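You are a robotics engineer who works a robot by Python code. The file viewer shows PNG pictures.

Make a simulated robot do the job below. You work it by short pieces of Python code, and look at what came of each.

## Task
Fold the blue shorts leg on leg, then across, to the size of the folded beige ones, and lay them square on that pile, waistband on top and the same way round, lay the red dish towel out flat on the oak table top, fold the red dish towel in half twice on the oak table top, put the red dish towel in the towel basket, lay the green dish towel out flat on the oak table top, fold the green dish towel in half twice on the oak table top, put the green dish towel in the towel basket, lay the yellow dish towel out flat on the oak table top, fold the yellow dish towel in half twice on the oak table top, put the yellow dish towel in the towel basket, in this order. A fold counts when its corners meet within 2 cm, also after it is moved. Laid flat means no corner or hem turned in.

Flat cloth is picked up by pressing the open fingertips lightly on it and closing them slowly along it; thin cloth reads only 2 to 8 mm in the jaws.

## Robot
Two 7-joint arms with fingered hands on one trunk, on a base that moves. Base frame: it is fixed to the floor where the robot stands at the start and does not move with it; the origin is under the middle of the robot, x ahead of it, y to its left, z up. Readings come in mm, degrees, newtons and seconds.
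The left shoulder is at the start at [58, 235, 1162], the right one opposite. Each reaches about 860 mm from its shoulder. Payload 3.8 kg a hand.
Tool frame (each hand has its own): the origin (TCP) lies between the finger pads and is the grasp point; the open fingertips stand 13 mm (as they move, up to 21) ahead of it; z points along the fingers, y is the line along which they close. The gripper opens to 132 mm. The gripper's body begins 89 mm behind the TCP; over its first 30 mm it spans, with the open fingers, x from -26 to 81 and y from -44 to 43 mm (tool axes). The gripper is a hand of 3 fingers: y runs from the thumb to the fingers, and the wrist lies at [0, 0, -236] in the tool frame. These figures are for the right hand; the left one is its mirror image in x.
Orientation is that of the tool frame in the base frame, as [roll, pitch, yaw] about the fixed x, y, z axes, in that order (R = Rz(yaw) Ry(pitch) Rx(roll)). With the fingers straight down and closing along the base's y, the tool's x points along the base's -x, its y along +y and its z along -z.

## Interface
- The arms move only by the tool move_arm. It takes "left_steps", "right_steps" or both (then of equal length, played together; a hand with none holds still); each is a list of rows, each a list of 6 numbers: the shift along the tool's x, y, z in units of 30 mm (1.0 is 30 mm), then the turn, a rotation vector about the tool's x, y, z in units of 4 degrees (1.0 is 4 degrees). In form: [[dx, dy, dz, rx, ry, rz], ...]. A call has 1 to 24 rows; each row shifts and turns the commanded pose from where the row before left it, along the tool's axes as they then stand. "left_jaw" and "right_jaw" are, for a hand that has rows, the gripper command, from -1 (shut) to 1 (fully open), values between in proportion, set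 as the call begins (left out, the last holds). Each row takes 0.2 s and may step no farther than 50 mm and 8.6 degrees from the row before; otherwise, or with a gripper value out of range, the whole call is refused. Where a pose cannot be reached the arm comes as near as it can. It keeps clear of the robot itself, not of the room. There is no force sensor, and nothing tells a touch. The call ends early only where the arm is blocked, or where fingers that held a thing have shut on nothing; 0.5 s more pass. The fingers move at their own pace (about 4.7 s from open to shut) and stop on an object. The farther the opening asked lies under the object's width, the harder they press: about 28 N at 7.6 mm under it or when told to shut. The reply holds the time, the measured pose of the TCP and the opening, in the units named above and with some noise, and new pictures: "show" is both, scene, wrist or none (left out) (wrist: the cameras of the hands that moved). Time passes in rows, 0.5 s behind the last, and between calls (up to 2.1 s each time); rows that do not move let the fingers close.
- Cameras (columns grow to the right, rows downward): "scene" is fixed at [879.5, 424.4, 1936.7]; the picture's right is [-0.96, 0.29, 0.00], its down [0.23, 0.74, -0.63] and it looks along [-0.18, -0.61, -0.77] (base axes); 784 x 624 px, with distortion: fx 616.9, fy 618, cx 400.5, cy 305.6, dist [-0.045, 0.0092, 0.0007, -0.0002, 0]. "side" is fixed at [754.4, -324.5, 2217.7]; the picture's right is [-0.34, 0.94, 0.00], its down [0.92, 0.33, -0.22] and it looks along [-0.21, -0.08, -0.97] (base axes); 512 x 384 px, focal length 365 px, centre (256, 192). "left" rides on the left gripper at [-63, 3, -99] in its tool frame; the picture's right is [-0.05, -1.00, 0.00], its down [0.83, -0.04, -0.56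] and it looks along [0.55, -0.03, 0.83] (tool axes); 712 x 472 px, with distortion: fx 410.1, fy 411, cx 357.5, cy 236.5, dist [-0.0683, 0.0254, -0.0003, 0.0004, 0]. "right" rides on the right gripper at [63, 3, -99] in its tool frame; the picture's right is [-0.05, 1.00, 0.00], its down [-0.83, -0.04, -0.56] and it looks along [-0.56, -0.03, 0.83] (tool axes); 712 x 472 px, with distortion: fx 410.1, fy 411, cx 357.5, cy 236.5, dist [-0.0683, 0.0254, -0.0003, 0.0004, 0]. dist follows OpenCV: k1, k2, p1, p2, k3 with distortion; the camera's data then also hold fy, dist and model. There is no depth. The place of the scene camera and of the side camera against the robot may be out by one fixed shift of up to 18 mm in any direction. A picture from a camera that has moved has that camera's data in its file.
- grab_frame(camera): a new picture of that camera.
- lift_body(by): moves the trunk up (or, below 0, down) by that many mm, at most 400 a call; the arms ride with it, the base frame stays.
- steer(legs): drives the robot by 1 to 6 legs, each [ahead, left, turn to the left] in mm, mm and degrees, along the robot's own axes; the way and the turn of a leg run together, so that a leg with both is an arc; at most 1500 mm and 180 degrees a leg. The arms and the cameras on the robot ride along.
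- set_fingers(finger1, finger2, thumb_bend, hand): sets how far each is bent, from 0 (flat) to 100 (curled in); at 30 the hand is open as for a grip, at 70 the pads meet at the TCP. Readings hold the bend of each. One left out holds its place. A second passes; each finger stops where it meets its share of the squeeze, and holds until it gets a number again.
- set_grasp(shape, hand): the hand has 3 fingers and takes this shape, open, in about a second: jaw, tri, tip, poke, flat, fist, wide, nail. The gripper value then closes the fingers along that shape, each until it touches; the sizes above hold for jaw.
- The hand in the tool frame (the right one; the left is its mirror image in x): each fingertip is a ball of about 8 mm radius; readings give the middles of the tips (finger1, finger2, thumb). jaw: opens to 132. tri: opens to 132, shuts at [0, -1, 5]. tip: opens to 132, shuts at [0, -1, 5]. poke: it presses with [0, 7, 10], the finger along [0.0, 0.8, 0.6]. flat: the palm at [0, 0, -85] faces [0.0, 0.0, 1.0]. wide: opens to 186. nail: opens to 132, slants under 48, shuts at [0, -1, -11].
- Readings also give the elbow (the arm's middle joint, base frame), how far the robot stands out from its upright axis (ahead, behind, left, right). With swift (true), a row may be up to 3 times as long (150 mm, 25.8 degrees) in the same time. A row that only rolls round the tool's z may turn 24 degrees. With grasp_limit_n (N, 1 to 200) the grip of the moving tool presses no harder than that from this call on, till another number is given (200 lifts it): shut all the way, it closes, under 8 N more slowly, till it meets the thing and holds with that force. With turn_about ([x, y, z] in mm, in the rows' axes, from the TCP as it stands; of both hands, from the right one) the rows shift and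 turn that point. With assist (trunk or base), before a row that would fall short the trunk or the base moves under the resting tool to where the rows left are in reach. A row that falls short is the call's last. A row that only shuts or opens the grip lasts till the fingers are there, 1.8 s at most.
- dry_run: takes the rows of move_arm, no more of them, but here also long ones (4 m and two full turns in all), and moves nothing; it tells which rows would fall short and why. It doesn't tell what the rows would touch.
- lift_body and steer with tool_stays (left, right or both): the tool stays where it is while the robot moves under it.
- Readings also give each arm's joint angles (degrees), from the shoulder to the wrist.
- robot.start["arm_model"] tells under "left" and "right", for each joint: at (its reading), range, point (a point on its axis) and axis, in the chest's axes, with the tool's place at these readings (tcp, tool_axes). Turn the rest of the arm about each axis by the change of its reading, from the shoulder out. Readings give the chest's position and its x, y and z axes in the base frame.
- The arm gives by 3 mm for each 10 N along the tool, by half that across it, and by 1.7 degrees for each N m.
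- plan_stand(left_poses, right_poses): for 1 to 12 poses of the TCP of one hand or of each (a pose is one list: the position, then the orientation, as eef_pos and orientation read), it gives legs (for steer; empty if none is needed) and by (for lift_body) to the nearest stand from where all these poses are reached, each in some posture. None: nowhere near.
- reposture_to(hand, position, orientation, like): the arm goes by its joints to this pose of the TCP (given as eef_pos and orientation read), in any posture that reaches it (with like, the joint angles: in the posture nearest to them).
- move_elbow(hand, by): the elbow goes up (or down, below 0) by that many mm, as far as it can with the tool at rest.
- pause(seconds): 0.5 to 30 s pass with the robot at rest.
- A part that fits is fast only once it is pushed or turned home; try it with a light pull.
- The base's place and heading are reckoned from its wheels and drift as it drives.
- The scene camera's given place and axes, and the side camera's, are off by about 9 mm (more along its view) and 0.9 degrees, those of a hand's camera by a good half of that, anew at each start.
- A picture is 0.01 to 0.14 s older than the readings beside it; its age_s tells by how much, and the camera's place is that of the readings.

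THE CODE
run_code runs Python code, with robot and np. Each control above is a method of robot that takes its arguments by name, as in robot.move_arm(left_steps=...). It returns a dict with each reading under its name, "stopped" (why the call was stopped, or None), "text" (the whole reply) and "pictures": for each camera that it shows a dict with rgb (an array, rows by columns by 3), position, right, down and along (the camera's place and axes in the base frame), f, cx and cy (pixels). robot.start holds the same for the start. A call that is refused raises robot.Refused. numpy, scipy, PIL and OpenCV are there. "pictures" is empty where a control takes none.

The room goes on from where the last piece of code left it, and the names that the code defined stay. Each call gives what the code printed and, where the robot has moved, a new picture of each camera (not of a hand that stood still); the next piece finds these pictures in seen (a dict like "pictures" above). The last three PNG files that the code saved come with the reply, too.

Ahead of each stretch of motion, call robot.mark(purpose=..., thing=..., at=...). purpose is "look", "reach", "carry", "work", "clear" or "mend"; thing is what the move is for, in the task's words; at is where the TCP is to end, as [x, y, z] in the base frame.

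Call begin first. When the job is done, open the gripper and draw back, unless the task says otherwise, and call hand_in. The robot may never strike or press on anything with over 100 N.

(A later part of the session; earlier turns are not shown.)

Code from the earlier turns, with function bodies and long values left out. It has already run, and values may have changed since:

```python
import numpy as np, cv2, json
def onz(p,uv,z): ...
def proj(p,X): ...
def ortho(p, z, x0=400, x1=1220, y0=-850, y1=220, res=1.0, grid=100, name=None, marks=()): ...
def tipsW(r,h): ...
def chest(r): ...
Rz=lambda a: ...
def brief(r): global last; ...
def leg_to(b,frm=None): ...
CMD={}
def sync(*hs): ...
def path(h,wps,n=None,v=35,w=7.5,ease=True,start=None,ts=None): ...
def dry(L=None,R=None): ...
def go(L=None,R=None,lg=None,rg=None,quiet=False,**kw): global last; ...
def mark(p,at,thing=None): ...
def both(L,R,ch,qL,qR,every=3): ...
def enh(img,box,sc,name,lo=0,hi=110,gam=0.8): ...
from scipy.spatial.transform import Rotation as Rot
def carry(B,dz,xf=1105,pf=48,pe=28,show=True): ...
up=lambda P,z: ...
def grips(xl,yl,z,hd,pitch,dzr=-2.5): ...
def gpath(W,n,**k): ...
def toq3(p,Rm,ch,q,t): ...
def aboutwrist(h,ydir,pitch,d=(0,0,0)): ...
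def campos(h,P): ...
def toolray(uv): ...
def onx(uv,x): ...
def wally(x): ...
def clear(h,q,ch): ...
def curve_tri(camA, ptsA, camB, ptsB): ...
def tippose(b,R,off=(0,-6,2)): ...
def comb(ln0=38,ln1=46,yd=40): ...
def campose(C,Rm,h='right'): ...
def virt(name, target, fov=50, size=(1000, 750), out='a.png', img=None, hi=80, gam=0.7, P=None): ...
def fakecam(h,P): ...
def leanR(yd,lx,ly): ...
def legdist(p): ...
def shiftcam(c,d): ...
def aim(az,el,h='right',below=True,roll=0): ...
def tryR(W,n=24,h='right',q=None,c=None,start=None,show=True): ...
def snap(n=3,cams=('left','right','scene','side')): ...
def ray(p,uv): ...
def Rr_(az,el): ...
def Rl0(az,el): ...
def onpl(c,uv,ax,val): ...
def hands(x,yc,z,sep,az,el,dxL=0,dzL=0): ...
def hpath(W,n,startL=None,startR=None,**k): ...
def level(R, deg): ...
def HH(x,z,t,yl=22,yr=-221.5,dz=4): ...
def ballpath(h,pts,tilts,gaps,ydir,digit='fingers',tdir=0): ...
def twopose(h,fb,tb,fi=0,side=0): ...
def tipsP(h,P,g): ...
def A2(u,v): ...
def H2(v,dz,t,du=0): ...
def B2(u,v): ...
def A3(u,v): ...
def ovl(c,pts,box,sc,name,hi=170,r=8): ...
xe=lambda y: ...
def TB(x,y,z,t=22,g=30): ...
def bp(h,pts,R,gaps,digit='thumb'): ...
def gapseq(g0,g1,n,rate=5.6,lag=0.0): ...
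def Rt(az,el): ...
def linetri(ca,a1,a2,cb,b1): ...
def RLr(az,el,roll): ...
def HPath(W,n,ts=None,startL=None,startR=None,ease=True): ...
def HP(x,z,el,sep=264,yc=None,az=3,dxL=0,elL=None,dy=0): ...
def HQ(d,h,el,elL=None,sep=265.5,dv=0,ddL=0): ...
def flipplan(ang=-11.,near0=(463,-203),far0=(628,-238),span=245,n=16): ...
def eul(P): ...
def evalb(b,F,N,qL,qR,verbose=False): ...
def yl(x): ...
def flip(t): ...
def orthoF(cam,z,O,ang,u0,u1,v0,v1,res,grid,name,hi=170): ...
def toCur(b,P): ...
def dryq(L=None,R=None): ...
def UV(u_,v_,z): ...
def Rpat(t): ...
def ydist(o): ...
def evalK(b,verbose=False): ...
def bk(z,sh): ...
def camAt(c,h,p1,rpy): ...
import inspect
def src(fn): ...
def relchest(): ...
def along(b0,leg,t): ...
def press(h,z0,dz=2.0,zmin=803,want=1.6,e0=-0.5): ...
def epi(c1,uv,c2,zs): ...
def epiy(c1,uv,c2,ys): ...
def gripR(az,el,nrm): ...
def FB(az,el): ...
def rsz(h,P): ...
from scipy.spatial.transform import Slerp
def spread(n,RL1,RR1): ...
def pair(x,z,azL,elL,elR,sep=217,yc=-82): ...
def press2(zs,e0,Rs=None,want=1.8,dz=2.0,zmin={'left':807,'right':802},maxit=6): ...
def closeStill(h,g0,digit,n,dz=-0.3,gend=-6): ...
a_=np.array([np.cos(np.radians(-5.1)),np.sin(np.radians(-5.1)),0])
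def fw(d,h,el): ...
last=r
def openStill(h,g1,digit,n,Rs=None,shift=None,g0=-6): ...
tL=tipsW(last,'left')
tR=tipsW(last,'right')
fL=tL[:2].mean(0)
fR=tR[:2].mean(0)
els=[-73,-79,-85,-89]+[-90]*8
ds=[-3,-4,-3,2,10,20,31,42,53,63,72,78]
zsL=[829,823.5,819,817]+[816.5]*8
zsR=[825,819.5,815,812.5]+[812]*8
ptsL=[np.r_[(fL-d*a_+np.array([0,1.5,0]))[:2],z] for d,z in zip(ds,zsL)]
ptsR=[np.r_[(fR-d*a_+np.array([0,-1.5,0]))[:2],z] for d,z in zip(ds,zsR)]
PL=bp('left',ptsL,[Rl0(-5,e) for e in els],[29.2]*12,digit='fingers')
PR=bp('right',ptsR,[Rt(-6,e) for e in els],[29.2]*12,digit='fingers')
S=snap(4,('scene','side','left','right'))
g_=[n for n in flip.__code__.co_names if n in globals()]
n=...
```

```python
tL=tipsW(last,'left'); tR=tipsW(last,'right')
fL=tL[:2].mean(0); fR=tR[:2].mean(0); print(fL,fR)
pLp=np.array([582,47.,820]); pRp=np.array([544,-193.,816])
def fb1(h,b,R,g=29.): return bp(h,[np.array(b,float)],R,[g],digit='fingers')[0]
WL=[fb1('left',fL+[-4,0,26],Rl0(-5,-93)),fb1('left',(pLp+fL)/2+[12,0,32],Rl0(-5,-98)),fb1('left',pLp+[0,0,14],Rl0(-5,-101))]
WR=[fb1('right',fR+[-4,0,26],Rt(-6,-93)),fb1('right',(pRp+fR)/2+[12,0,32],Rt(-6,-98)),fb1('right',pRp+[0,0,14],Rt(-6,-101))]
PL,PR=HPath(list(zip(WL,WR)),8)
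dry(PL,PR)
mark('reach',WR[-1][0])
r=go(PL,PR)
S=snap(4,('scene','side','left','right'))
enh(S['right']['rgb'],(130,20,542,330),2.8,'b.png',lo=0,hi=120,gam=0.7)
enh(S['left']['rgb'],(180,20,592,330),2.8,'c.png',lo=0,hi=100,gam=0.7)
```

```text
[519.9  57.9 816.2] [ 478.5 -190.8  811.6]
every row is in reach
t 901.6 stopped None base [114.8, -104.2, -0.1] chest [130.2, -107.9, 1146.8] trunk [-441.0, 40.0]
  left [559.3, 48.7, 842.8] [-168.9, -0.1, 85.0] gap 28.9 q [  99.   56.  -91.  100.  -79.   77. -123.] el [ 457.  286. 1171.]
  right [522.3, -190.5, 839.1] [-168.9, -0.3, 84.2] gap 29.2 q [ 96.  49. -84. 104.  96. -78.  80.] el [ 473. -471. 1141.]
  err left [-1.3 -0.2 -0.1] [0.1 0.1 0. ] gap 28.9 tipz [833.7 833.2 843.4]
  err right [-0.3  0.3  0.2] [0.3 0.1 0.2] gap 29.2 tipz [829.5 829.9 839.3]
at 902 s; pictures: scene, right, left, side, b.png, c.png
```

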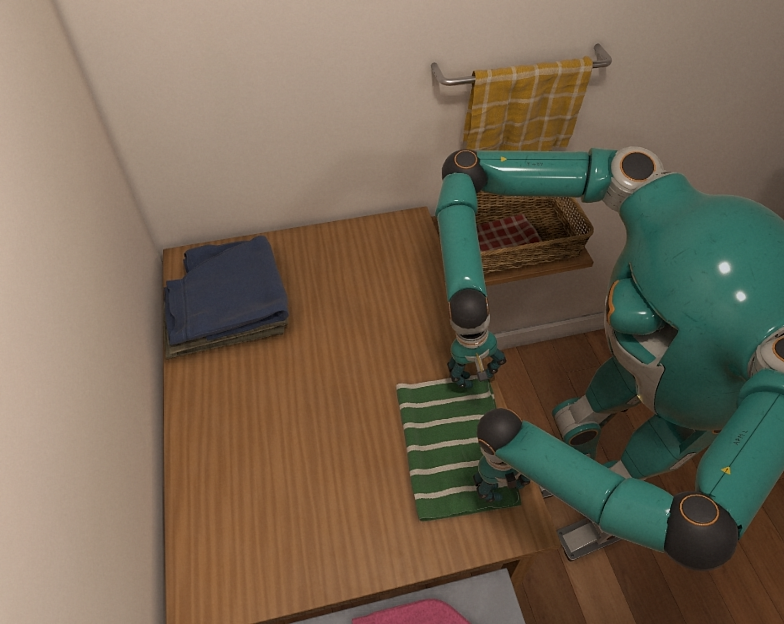

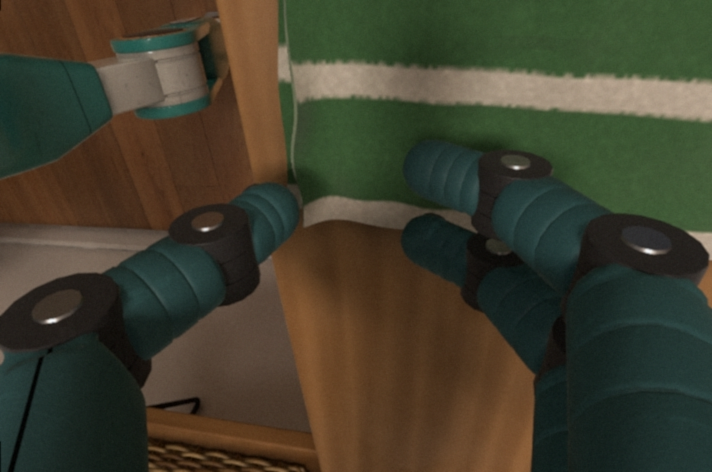

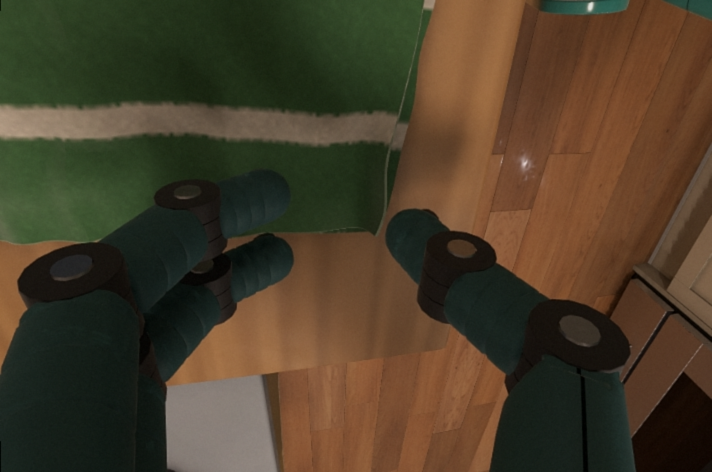

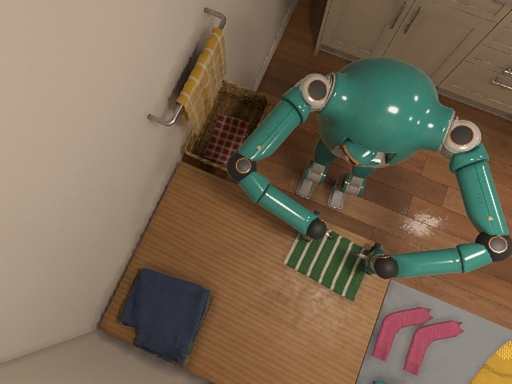

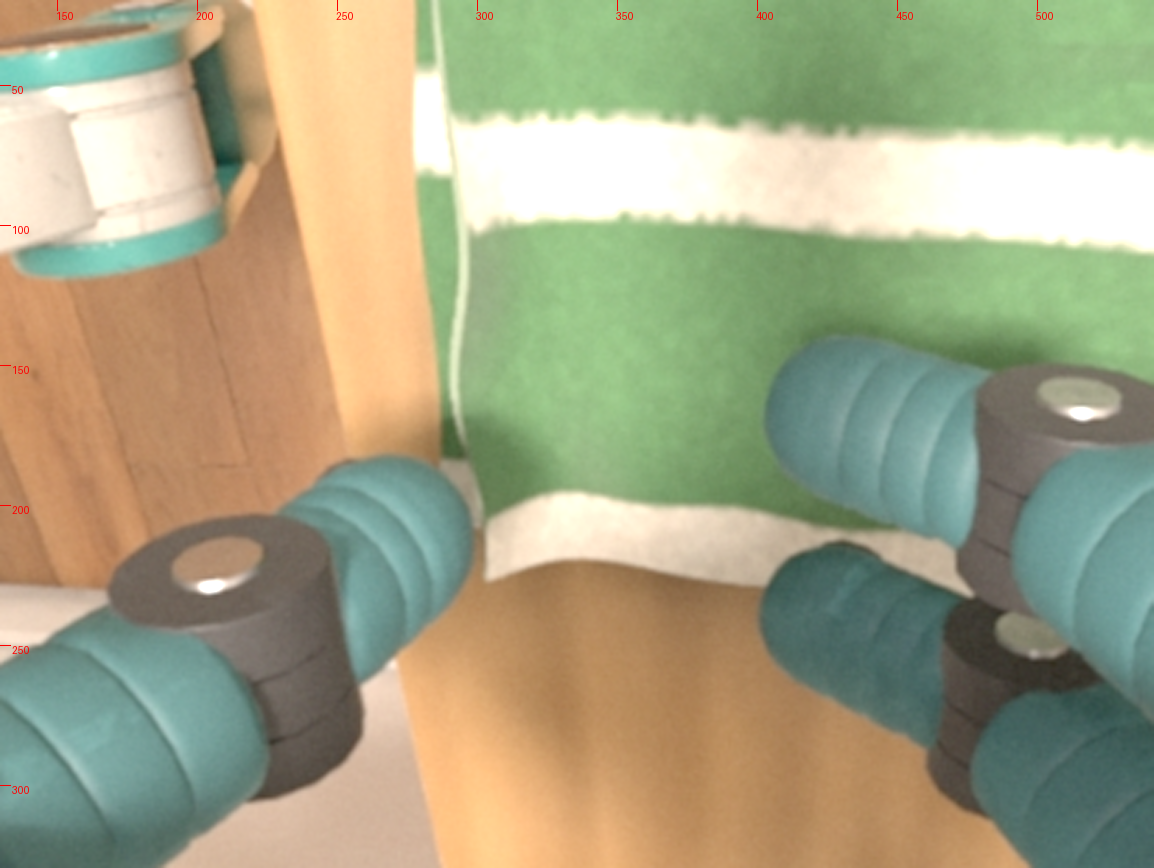

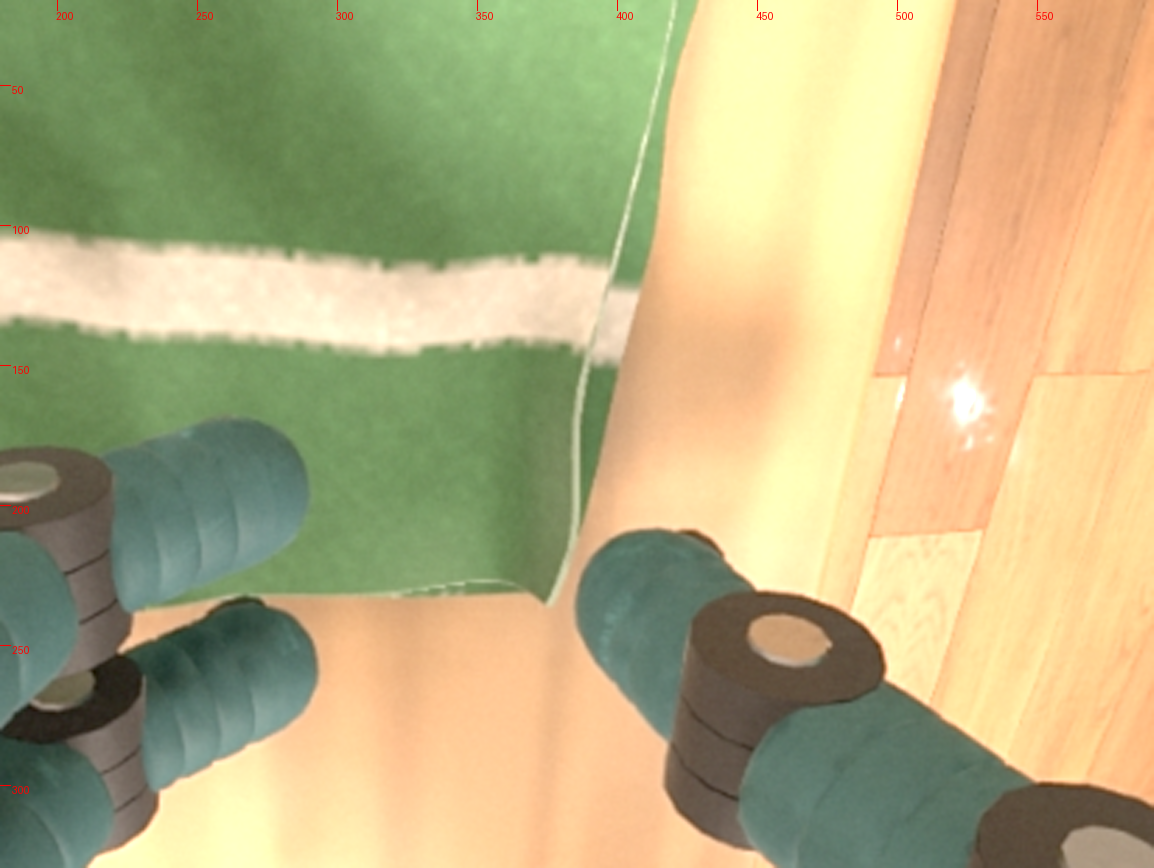

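```python
e0={'left':0.0,'right':0.2}
PL=path('left',[(np.r_[CMD['left'][0][:2],823.],CMD['left'][1])],n=2); PR=path('right',[(np.r_[CMD['right'][0][:2],818.],CMD['right'][1])],n=2)
go(PL,PR,quiet=True)
press2({'left':820.0,'right':815.0},e0,want=2.0,zmin={'left':815,'right':808})
```

```text
err left [-1.3 -0.3  0.3] [0.1 0.1 0. ] gap 28.9 tipz [814.2 813.7 823.9]
  err right [-0.6 -0.   0.2] [ 0.2 -0.   0.2] gap 29.2 tipz [808.6 809.  818.4]
  err left [-0.7  0.3  0.7] [ 0.1 -0.  -0. ] gap 28.9 tipz [811.6 811.2 821.2]
  err right [ 0.2 -0.   1.8] [ 0.3 -0.1  0.2] gap 29.2 tipz [807.3 807.6 816.9]
left 820.0 preload 0.7 tipz [811.6 811.2 821.2]
right 815.0 preload 1.6 tipz [807.3 807.6 816.9]
  err left [-0.1  0.2  1.8] [ 0.1 -0.2 -0. ] gap 27.7 tipz [811.2 811.6 820.7]
  err right [-0.1  0.2  1.8] [ 0.2 -0.2  0.2] gap 29.6 tipz [806.8 807.8 816.4]
left 818.4 preload 1.83 tipz [811.2 811.6 820.7]
right 814.5 preload 1.6 tipz [806.8 807.8 816.4]
  err left [-0.2  0.2  1.9] [ 0.1 -0.2 -0. ] gap 27.7 tipz [811.3 811.7 820.8]
  err right [0.3 0.2 2.4] [ 0.2 -0.3  0.2] gap 28.5 tipz [807.2 807.9 816.5]
left 818.4 preload 1.92 tipz [811.3 811.7 820.8]
right 814.0 preload 2.2 tipz [807.2 807.9 816.5]
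at 904 s; pictures: scene, right, left, side
```

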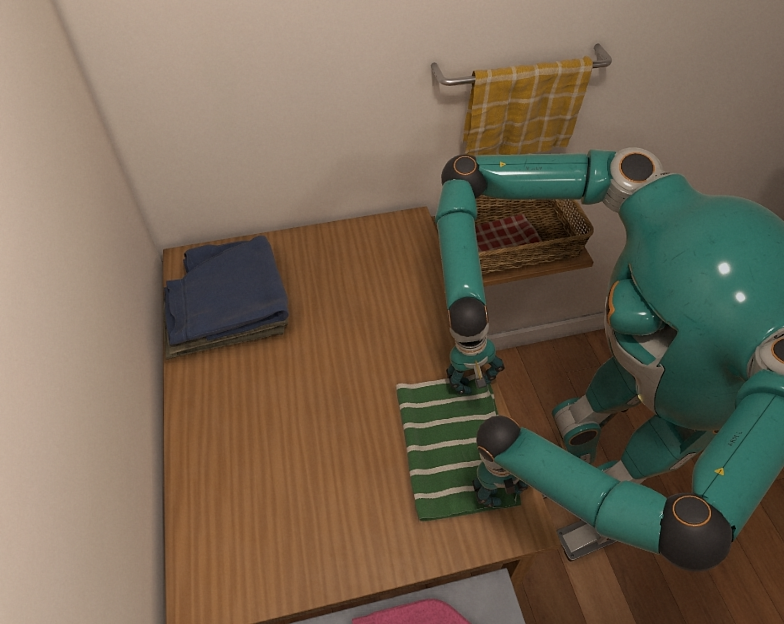

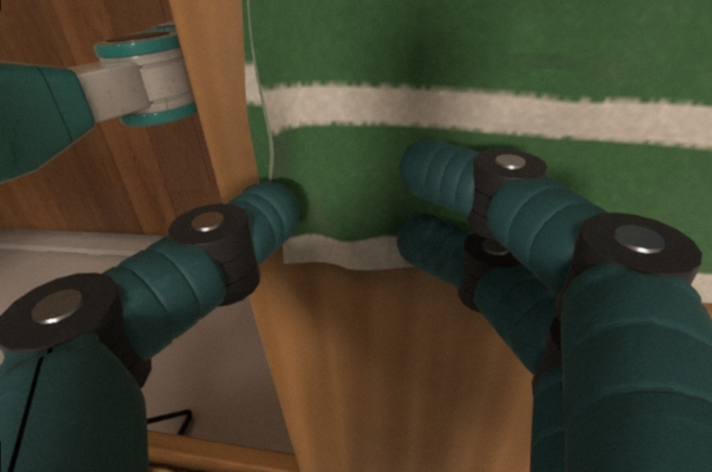

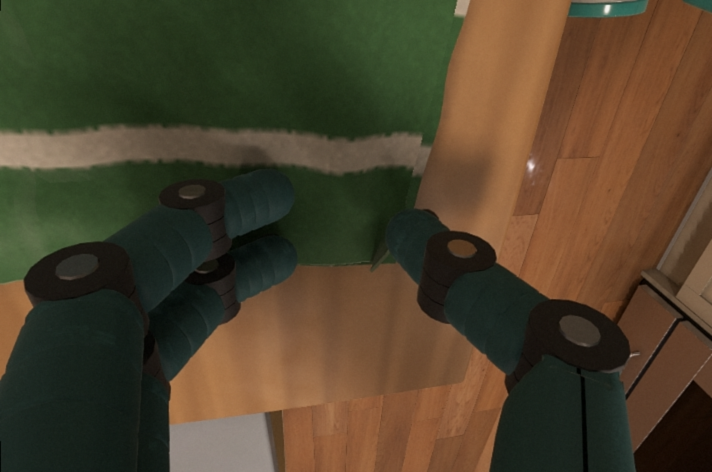

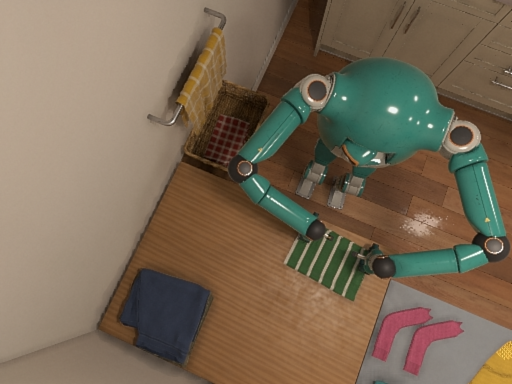

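```python
def slide(n,piv,tr,ang,hs=('left','right')):
    out={}
    for h in hs:
        p,R=CMD[h]; P=[]
        for i in range(1,n+1):
            t=i/n; t=0.4*t+0.6*(3*t*t-2*t**3)
            Q=Rz(ang*t); P.append((piv+Q@(p-piv)+tr*t,Q@R))
        out[h]=P
    return out
piv=np.array([582,47.,0]); 
o=slide(8,piv,-19*a_,-7.8)
print(o['right'][-1][0]-CMD['right'][0]); dry(o['left'],o['right'])
mark('work',o['right'][-1][0])
r=go(o['left'],o['right'])
S=snap(4,('scene','side','left','right'))
ortho(S['side'],803,400,760,-290,120,res=0.35,grid=50,name='a.png')
ortho(S['scene'],803,400,760,-290,120,res=0.35,grid=50,name='b.png')
```

```text
[-50.6  11.9   0. ]
every row is in reach
t 906.5 stopped None base [114.9, -104.2, -0.1] chest [131.2, -108.0, 1144.9] trunk [-441.0, 40.0]
  left [542.5, 52.9, 820.9] [-169.5, 0.1, 77.2] gap 26.9 q [  99.   56.  -93.  104.  -83.   74. -127.] el [ 456.  290. 1164.]
  right [471.5, -179.1, 815.4] [-169.1, 0.1, 76.4] gap 20.3 q [ 94.  49. -86. 114.  91. -74.  98.] el [ 472. -474. 1128.]
  err left [ 0.4 -0.6  2.5] [-0.2 -0.5  0. ] gap 26.9 tipz [810.4 811.1 821.2]
  err right [-0.5 -0.3  1.4] [-0.1 -0.1  0.2] gap 20.3 tipz [807.6 808.6 814.8]
at 907 s; pictures: scene, right, left, side, a.png, b.png
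```

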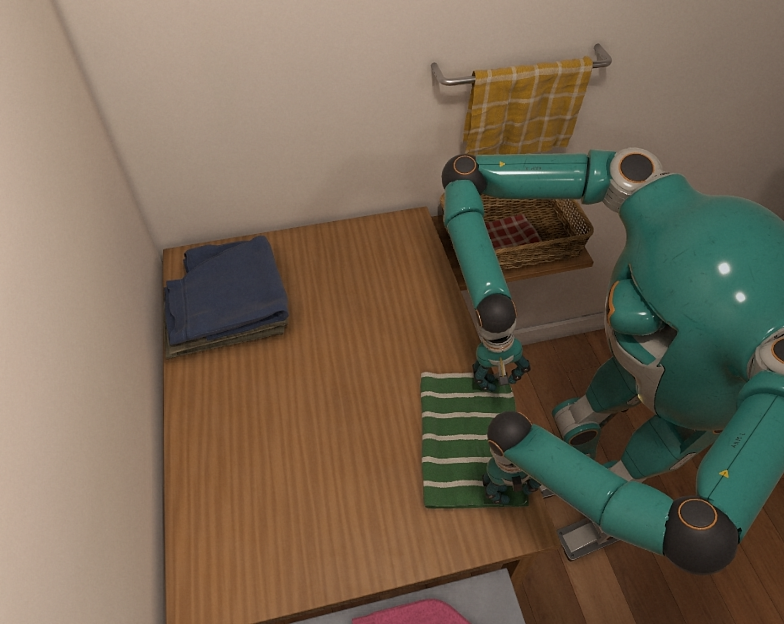

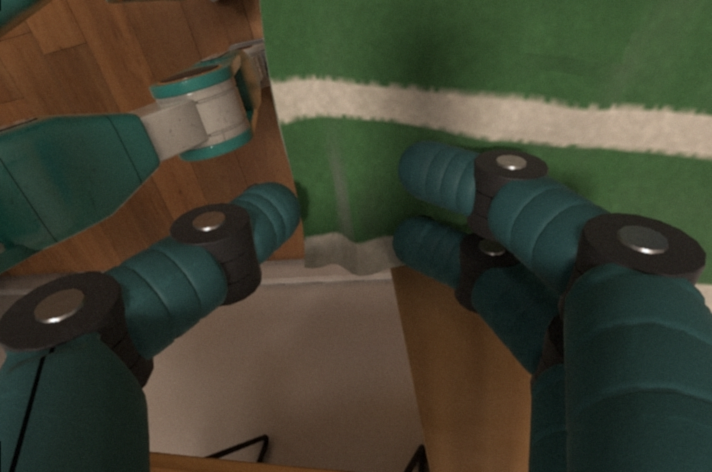

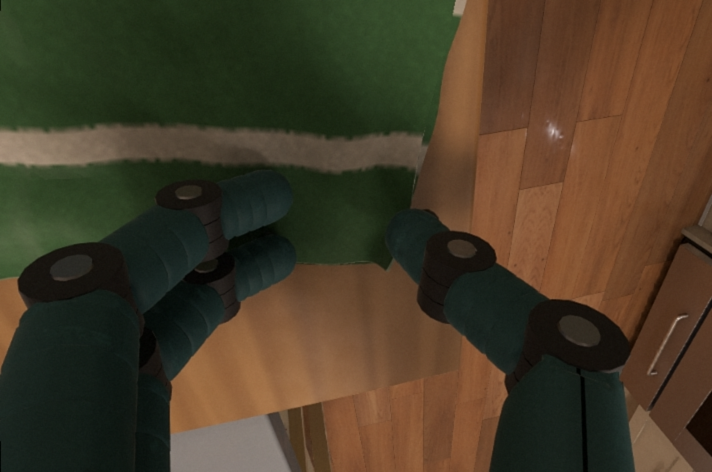

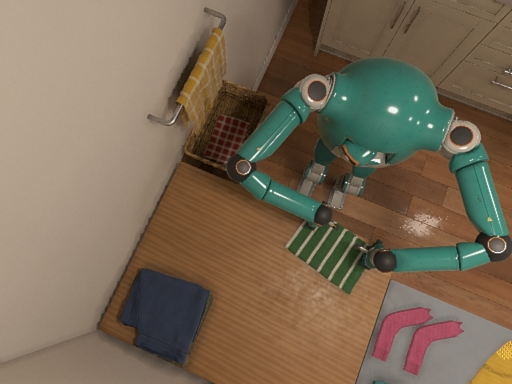

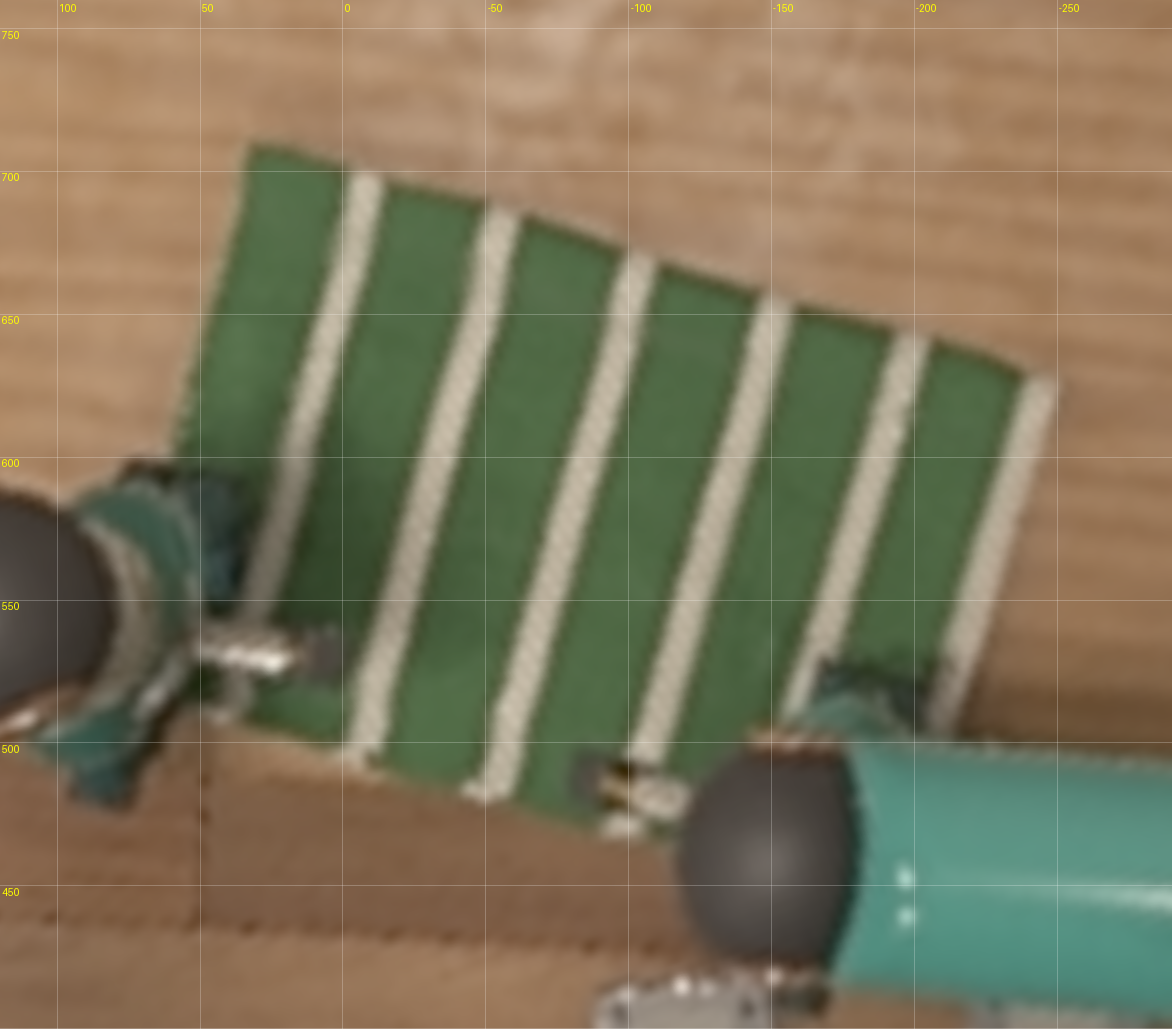

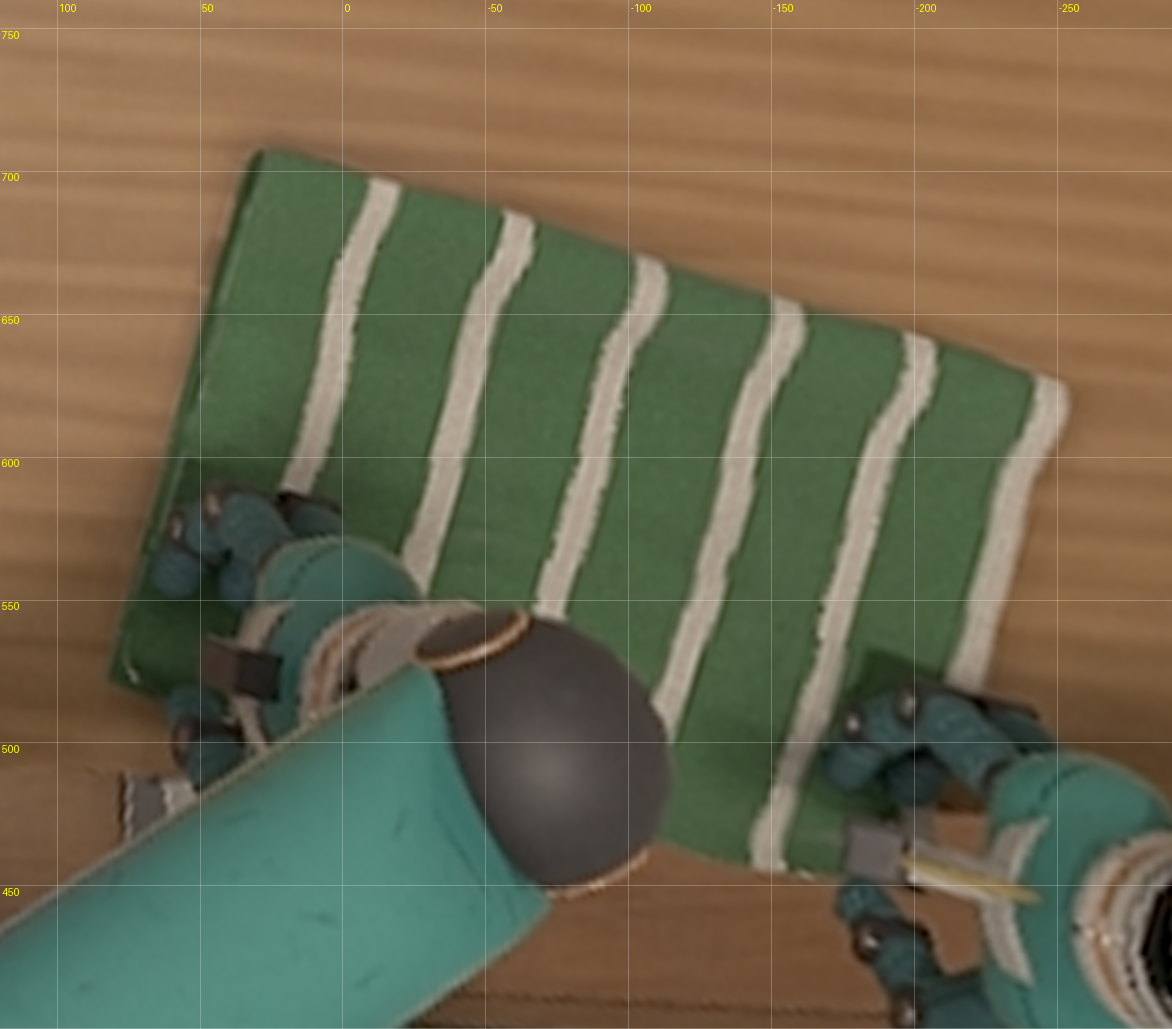

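```python
cr=S['right']
print(last['right_fingertips'],last['right_bend'])
for z in (790,798,806): print(z,onz(cr,(304,268),z),onz(cr,(272,100),z))
E=onz(cr,(392,275),798.5); print('edge',E,xe(E[1]))
enh(cr['rgb'],(220,40,460,320),4,'a.png',lo=0,hi=120,gam=0.7)
```

```text
[[11.7, 16.3, 4.8], [-11.9, 16.5, 3.8], [-0.4, -18.6, 4.2]] [64.0, 65.0, 64.0]
790 [ 435.9 -211.1  790. ] [ 448.5 -147.3  790. ]
798 [ 440.7 -205.4  798. ] [ 452.4 -145.9  798. ]
806 [ 445.5 -199.8  806. ] [ 456.4 -144.6  806. ]
edge [ 472.4 -211.9  798.5] 473.48204055323663
at 907 s; pictures: a.png
```

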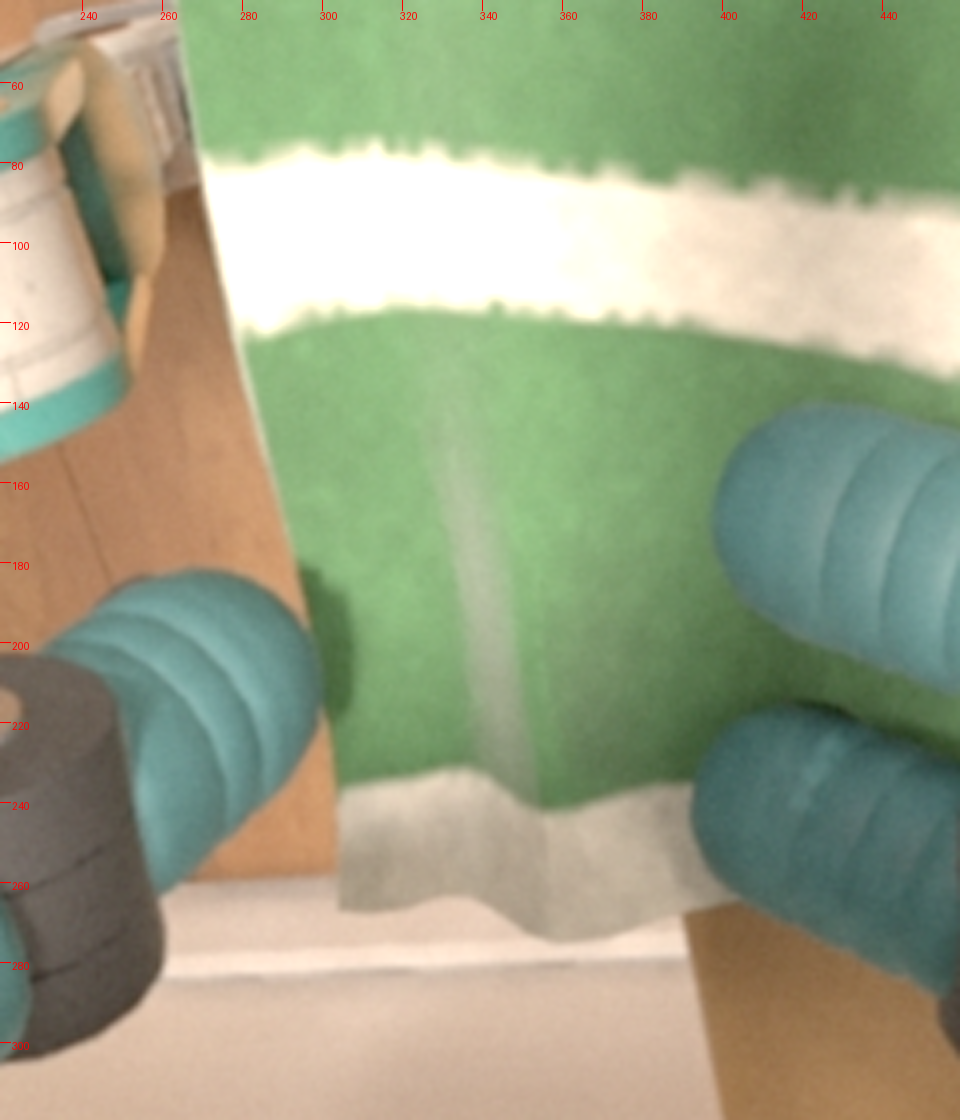

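```python
B2=(62,30,-29)
preR=(np.array([468,-195,885.]),Rt(-12.5,-62)); preL=(np.array([612,-222,900.]),RLr(-15,-90,-180))
cR=toCur(B2,[preR])[0]; cL=toCur(B2,[preL])[0]; print(cR[0],cL[0])
o=slide(2,np.array([563,49.,0]),np.zeros(3),-1.2)
pl,Rl=o['left'][-1]; pr,Rr=o['right'][-1]
n=22
# left turns through 180 deg the way that keeps joint 7 in range
def yawpath(p0,R0,p1,R1,total,n,lift=25):
    out=[]; Rm=R1@Rz(-total); sl=Slerp([0,1],Rot.from_matrix([R0,Rm]))
    for i in range(1,n+1):
        t=i/n; tr=np.clip((i-1)/(n-1),0,1); s=0.5*t+0.5*(3*t*t-2*t**3)
        p=p0+(p1-p0)*np.array([s,s,0])+np.array([0,0,(p1[2]-p0[2])*min(1,np.sin(min(1,t*3.2)*np.pi/2))])
        out.append((p,sl(tr).as_matrix()@Rz(total*tr)))
    return out
rel=Rot.from_matrix(Rl.T@cL[1]).as_rotvec(degrees=True); print(rel)
PL=o['left']+yawpath(pl,Rl,cL[0],cL[1],-207,n)
PR=o['right']+path('right',[(pr+np.array([2,0,35]),Rr),cR],n=12,start=(pr,Rr))
PR=PR+[PR[-1]]*(len(PL)-len(PR))
print(rsz('left',PL)); print(rsz('right',PR))
ch=chest(last); qL=np.array(last['left_joint angles']); qR=np.array(last['right_joint angles'])
both(PL,PR,ch,qL,qR,4)
```

```text
[ 579.1 -105.   885. ] [718.2 -59.  900. ]
[ -3.6  14.6 151.5]
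([0, 0, 19, 19, 17, 16, 13, 12, 11, 11, 12, 12, 12, 12, 12, 12, 11, 11, 10, 9, 9, 8, 7, 5], [0.6, 0.6, 0.0, 9.9, 9.9, 9.9, 9.9, 9.9, 9.9, 9.9, 9.9, 9.9, 9.9, 9.9, 9.9, 9.9, 9.9, 9.9, 9.9, 9.9, 9.9, 9.9, 9.9, 9.9])
([3, 3, 15, 21, 8, 9, 10, 12, 14, 16, 18, 20, 23, 12, 0, 0, 0, 0, 0, 0, 0, 0, 0, 0], [0.6, 0.6, 0.0, 0.3, 5.2, 5.2, 5.2, 5.2, 5.2, 5.2, 5.2, 5.2, 5.2, 2.6, 0.0, 0.0, 0.0, 0.0, 0.0, 0.0, 0.0, 0.0, 0.0, 0.0])
0 L 0 [542.  54. 818.] [  99.   56.  -93.  103.  -83.   75. -128.] R 0 [ 470. -178.  814.] [ 94.  49. -86. 114.  91. -73.  99.] elR [ 472. -474. 1127.] d 243
4 L 0 [559.  43. 870.] [ 104.   57.  -91.  102.  -78.   79. -110.] R 0 [ 473. -176.  857.] [ 98.  51. -84. 119.  91. -76. 100.] elR [ 472. -477. 1156.] d 240
8 L 0 [591.  22. 900.] [109.  53. -92.  95. -74.  79. -73.] R 0 [ 506. -155.  877.] [103.  49. -85. 124.  77. -76.  99.] elR [ 478. -459. 1176.] d 238
12 L 0 [630.  -3. 900.] [112.  47. -95.  85. -73.  78. -37.] R 0 [ 569. -112.  885.] [105.  43. -89. 120.  60. -74.  92.] elR [ 488. -428. 1176.] d 222
16 L 0 [669. -28. 900.] [114.  40. -98.  74. -70.  76.  -2.] R 0 [ 579. -105.  885.] [105.  42. -89. 119.  58. -73.  91.] elR [ 490. -424. 1175.] d 228
20 L 0 [702. -48. 900.] [ 115.   33. -101.   62.  -67.   75.   32.] R 0 [ 579. -105.  885.] [105.  42. -89. 119.  58. -73.  91.] elR [ 490. -424. 1175.] d 231
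23 L 0 [718. -59. 900.] [ 116.   30. -103.   57.  -65.   74.   59.] R 0 [ 579. -105.  885.] [105.  42. -89. 119.  58. -73.  91.] elR [ 490. -424. 1175.] d 228
at 907 s; pictures: none, as the robot has not moved
```

```python
def handpts(h,P,g):
    p,R=P; sx=1 if h=='right' else -1; y=g/2+8
    pts=[((0,y,4),20),((0,-y,4),10),((0,y+20,-13),22),((0,-y-20,-13),12),((0,43+y*.4,-43),24),((0,-43-y*.4,-43),14),((0,35,-80),26),((0,-35,-80),16),((0,0,-110),46),((0,0,-160),40),((0,0,-236),45),((sx*64,3,-102),22)]
    return [(p+R@np.array(a,float),r_) for a,r_ in pts]
def hh(PL,PR,gl=30,gr=30):
    return [int(min(np.linalg.norm(a-b)-ra-rb for a,ra in handpts('left',l,gl) for b,rb in handpts('right',r_,gr))) for l,r_ in zip(PL,PR)]
cL2=(cL[0],cL[1]@Rz(32))
PL=o['left']+yawpath(pl,Rl,cL2[0],cL2[1],-175,22)
PR=o['right']+path('right',[(pr+np.array([2,0,35]),Rr),cR],n=22,start=(pr,Rr),ts=[0,3,22] if False else None)
print(rsz('left',PL)); print(rsz('right',PR)); print(hh(PL,PR,27,64)); dry(PL,PR)
print([np.round(p[2]) for p,_ in PR[:8]])
```

```text
([0, 0, 19, 19, 17, 16, 13, 12, 11, 11, 12, 12, 12, 12, 12, 12, 11, 11, 10, 9, 9, 8, 7, 5], [0.6, 0.6, 0.0, 8.4, 8.4, 8.4, 8.4, 8.4, 8.4, 8.4, 8.4, 8.4, 8.4, 8.4, 8.4, 8.4, 8.4, 8.4, 8.4, 8.4, 8.4, 8.4, 8.4, 8.4])
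([3, 3, 7, 15, 11, 5, 4, 4, 5, 5, 5, 6, 7, 7, 8, 8, 9, 9, 10, 11, 11, 12, 12, 6], [0.6, 0.6, 0.0, 0.0, 0.0, 2.0, 2.7, 2.7, 2.7, 2.7, 2.7, 2.7, 2.7, 2.7, 2.7, 2.7, 2.7, 2.7, 2.7, 2.7, 2.7, 2.7, 2.7, 1.4])
[71, 71, 71, 73, 79, 89, 101, 92, 86, 85, 88, 95, 96, 92, 90, 92, 93, 94, 89, 82, 71, 54, 35, 22]
every row is in reach
[np.float64(814.0), np.float64(814.0), np.float64(821.0), np.float64(837.0), np.float64(848.0), np.float64(852.0), np.float64(856.0), np.float64(859.0)]
at 907 s; pictures: scene, side
```

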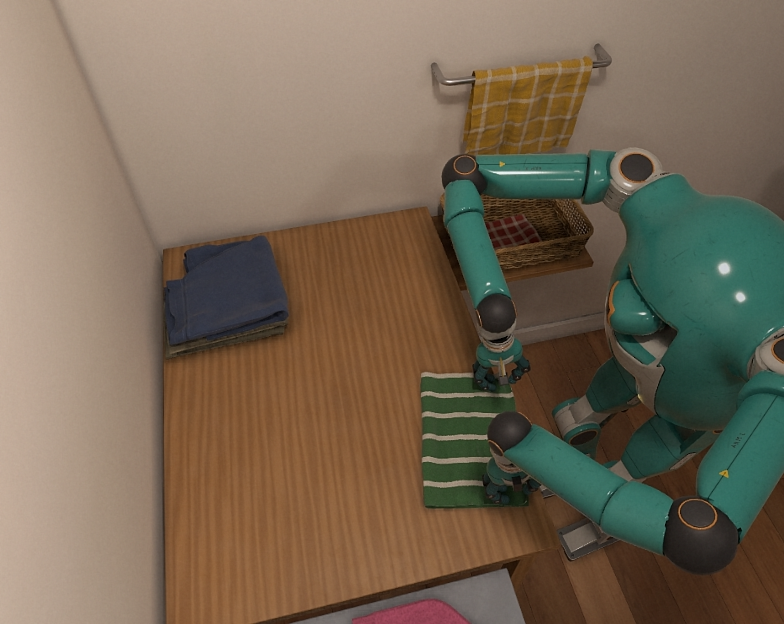

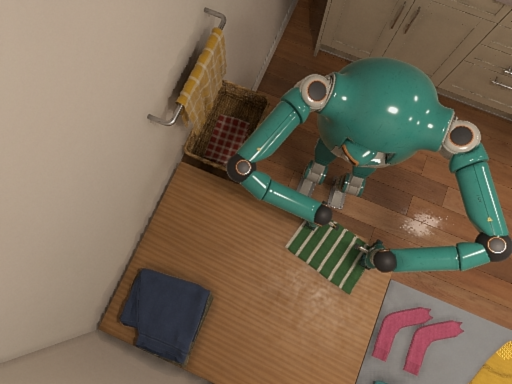

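```python
mark('reach',(458,-185,800))
r=go(PL,PR)
r=robot.steer(legs=[leg_to(B2)]); last=r; sync(); brief(r)
S=snap(4,('scene','side','left','right'))
ortho(S['side'],803,400,760,-290,120,res=0.35,grid=50,name='a.png')
ortho(S['scene'],803,400,760,-290,120,res=0.35,grid=50,name='b.png')
```

```text
t 912.5 stopped None base [114.8, -104.2, -0.1] chest [130.9, -108.1, 1145.9] trunk [-441.0, 40.0]
  left [717.3, -58.7, 900.2] [-179.9, 0.0, -108.1] gap 29.2 q [ 114.   30. -100.   57.  -68.   75.   28.] el [ 497.  133. 1202.]
  right [578.0, -105.2, 885.3] [152.0, 0.1, 106.6] gap 28.5 q [105.  42. -89. 119.  57. -73.  91.] el [ 489. -424. 1174.]
  err left [-0.9  0.3  0.2] [-0.  -0.1 -0. ] gap 29.2 tipz [894.5 895.4 896.2]
  err right [-1.1 -0.2  0.3] [-0.1 -0.   0.2] gap 28.5 tipz [890.4 891.  871.1]
t 914.4 stopped None base [68.9, 23.6, -28.8] chest [79.0, 17.6, 1146.1] trunk [-441.0, 40.0]
  left [616.3, -222.8, 899.6] [-179.9, 0.0, -137.0] gap 29.2 q [ 114.   30. -100.   57.  -68.   75.   28.] el [ 515.   52. 1202.]
  right [471.8, -196.1, 885.1] [152.0, 0.1, 77.7] gap 28.5 q [105.  42. -89. 119.  57. -73.  91.] el [ 240. -432. 1174.]
at 914 s; pictures: scene, right, left, side, a.png, b.png
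```

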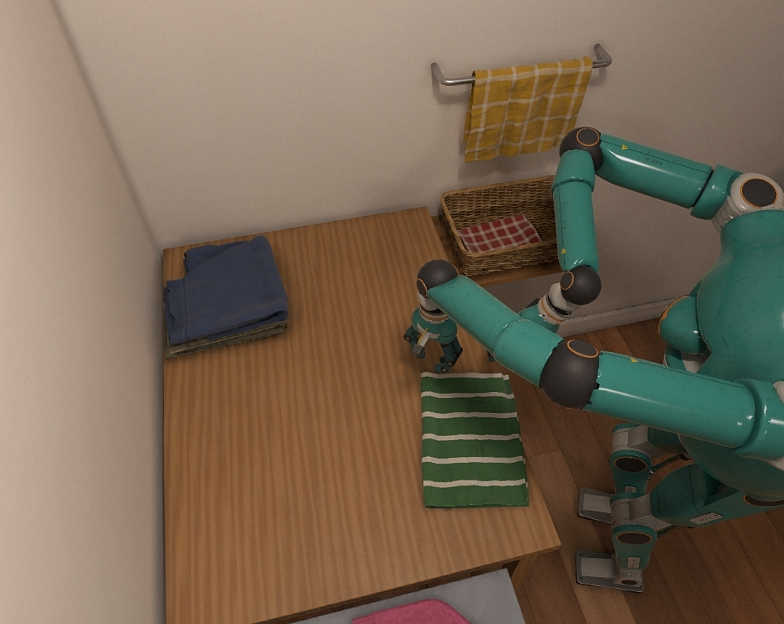

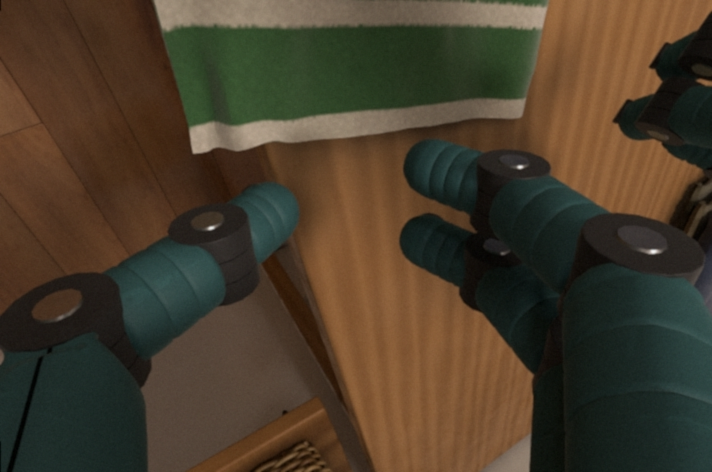

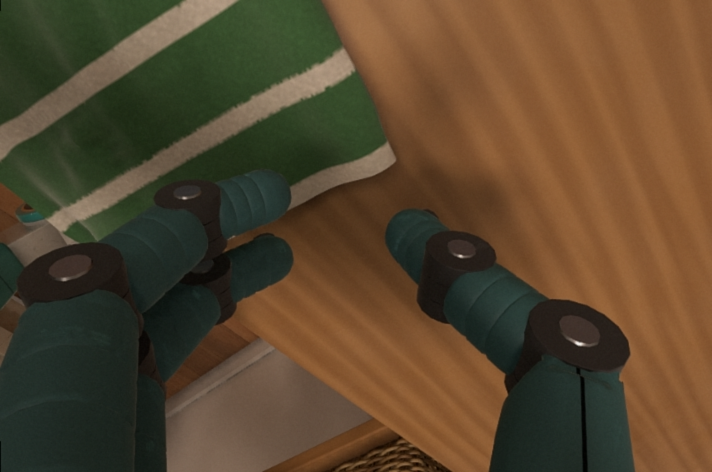

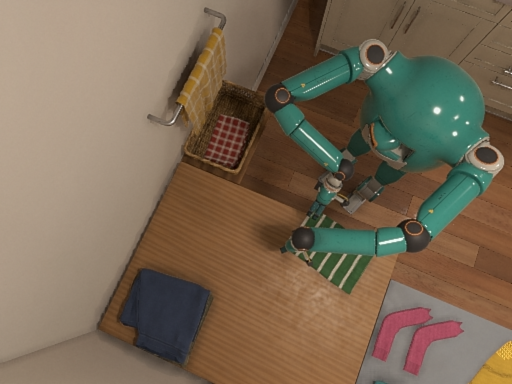

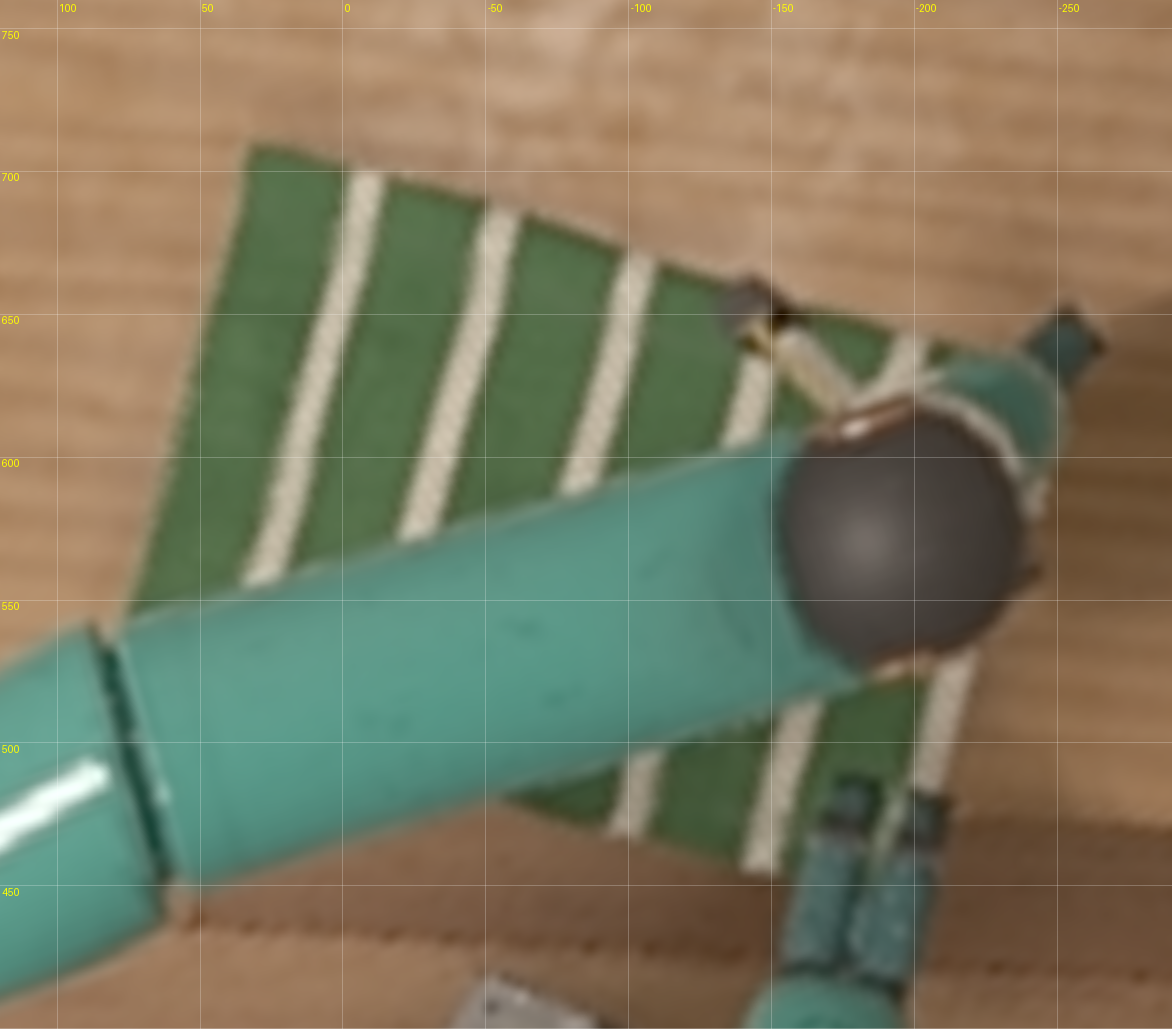

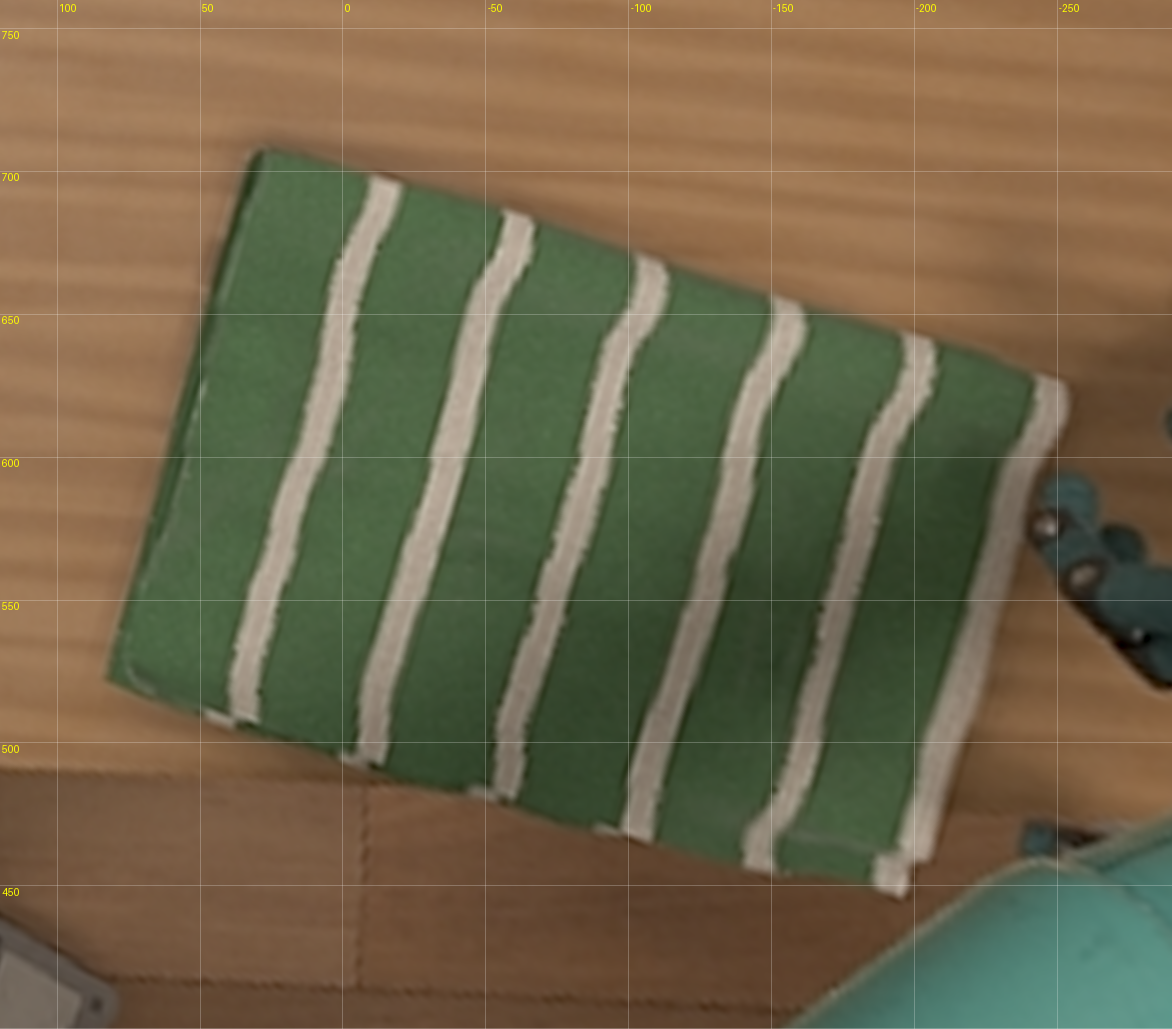

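```python
cl,cr,sc_,sd=S['left'],S['right'],S['scene'],S['side']
enh(cr['rgb'],(140,0,560,200),2.9,'a.png',lo=0,hi=150,gam=0.7)
enh(sc_['rgb'],(480,360,525,405),20,'b.png',lo=0,hi=170,gam=0.8)
enh(cl['rgb'],(260,20,440,240),4.5,'c.png',lo=0,hi=150,gam=0.7)
print(proj(sc_,np.array([446,-197,803.])),proj(sc_,np.array([627,-249,803.])))
```

```text
[508.1 374.1] [420.7 374.3]
at 914 s; pictures: a.png, b.png, c.png
```

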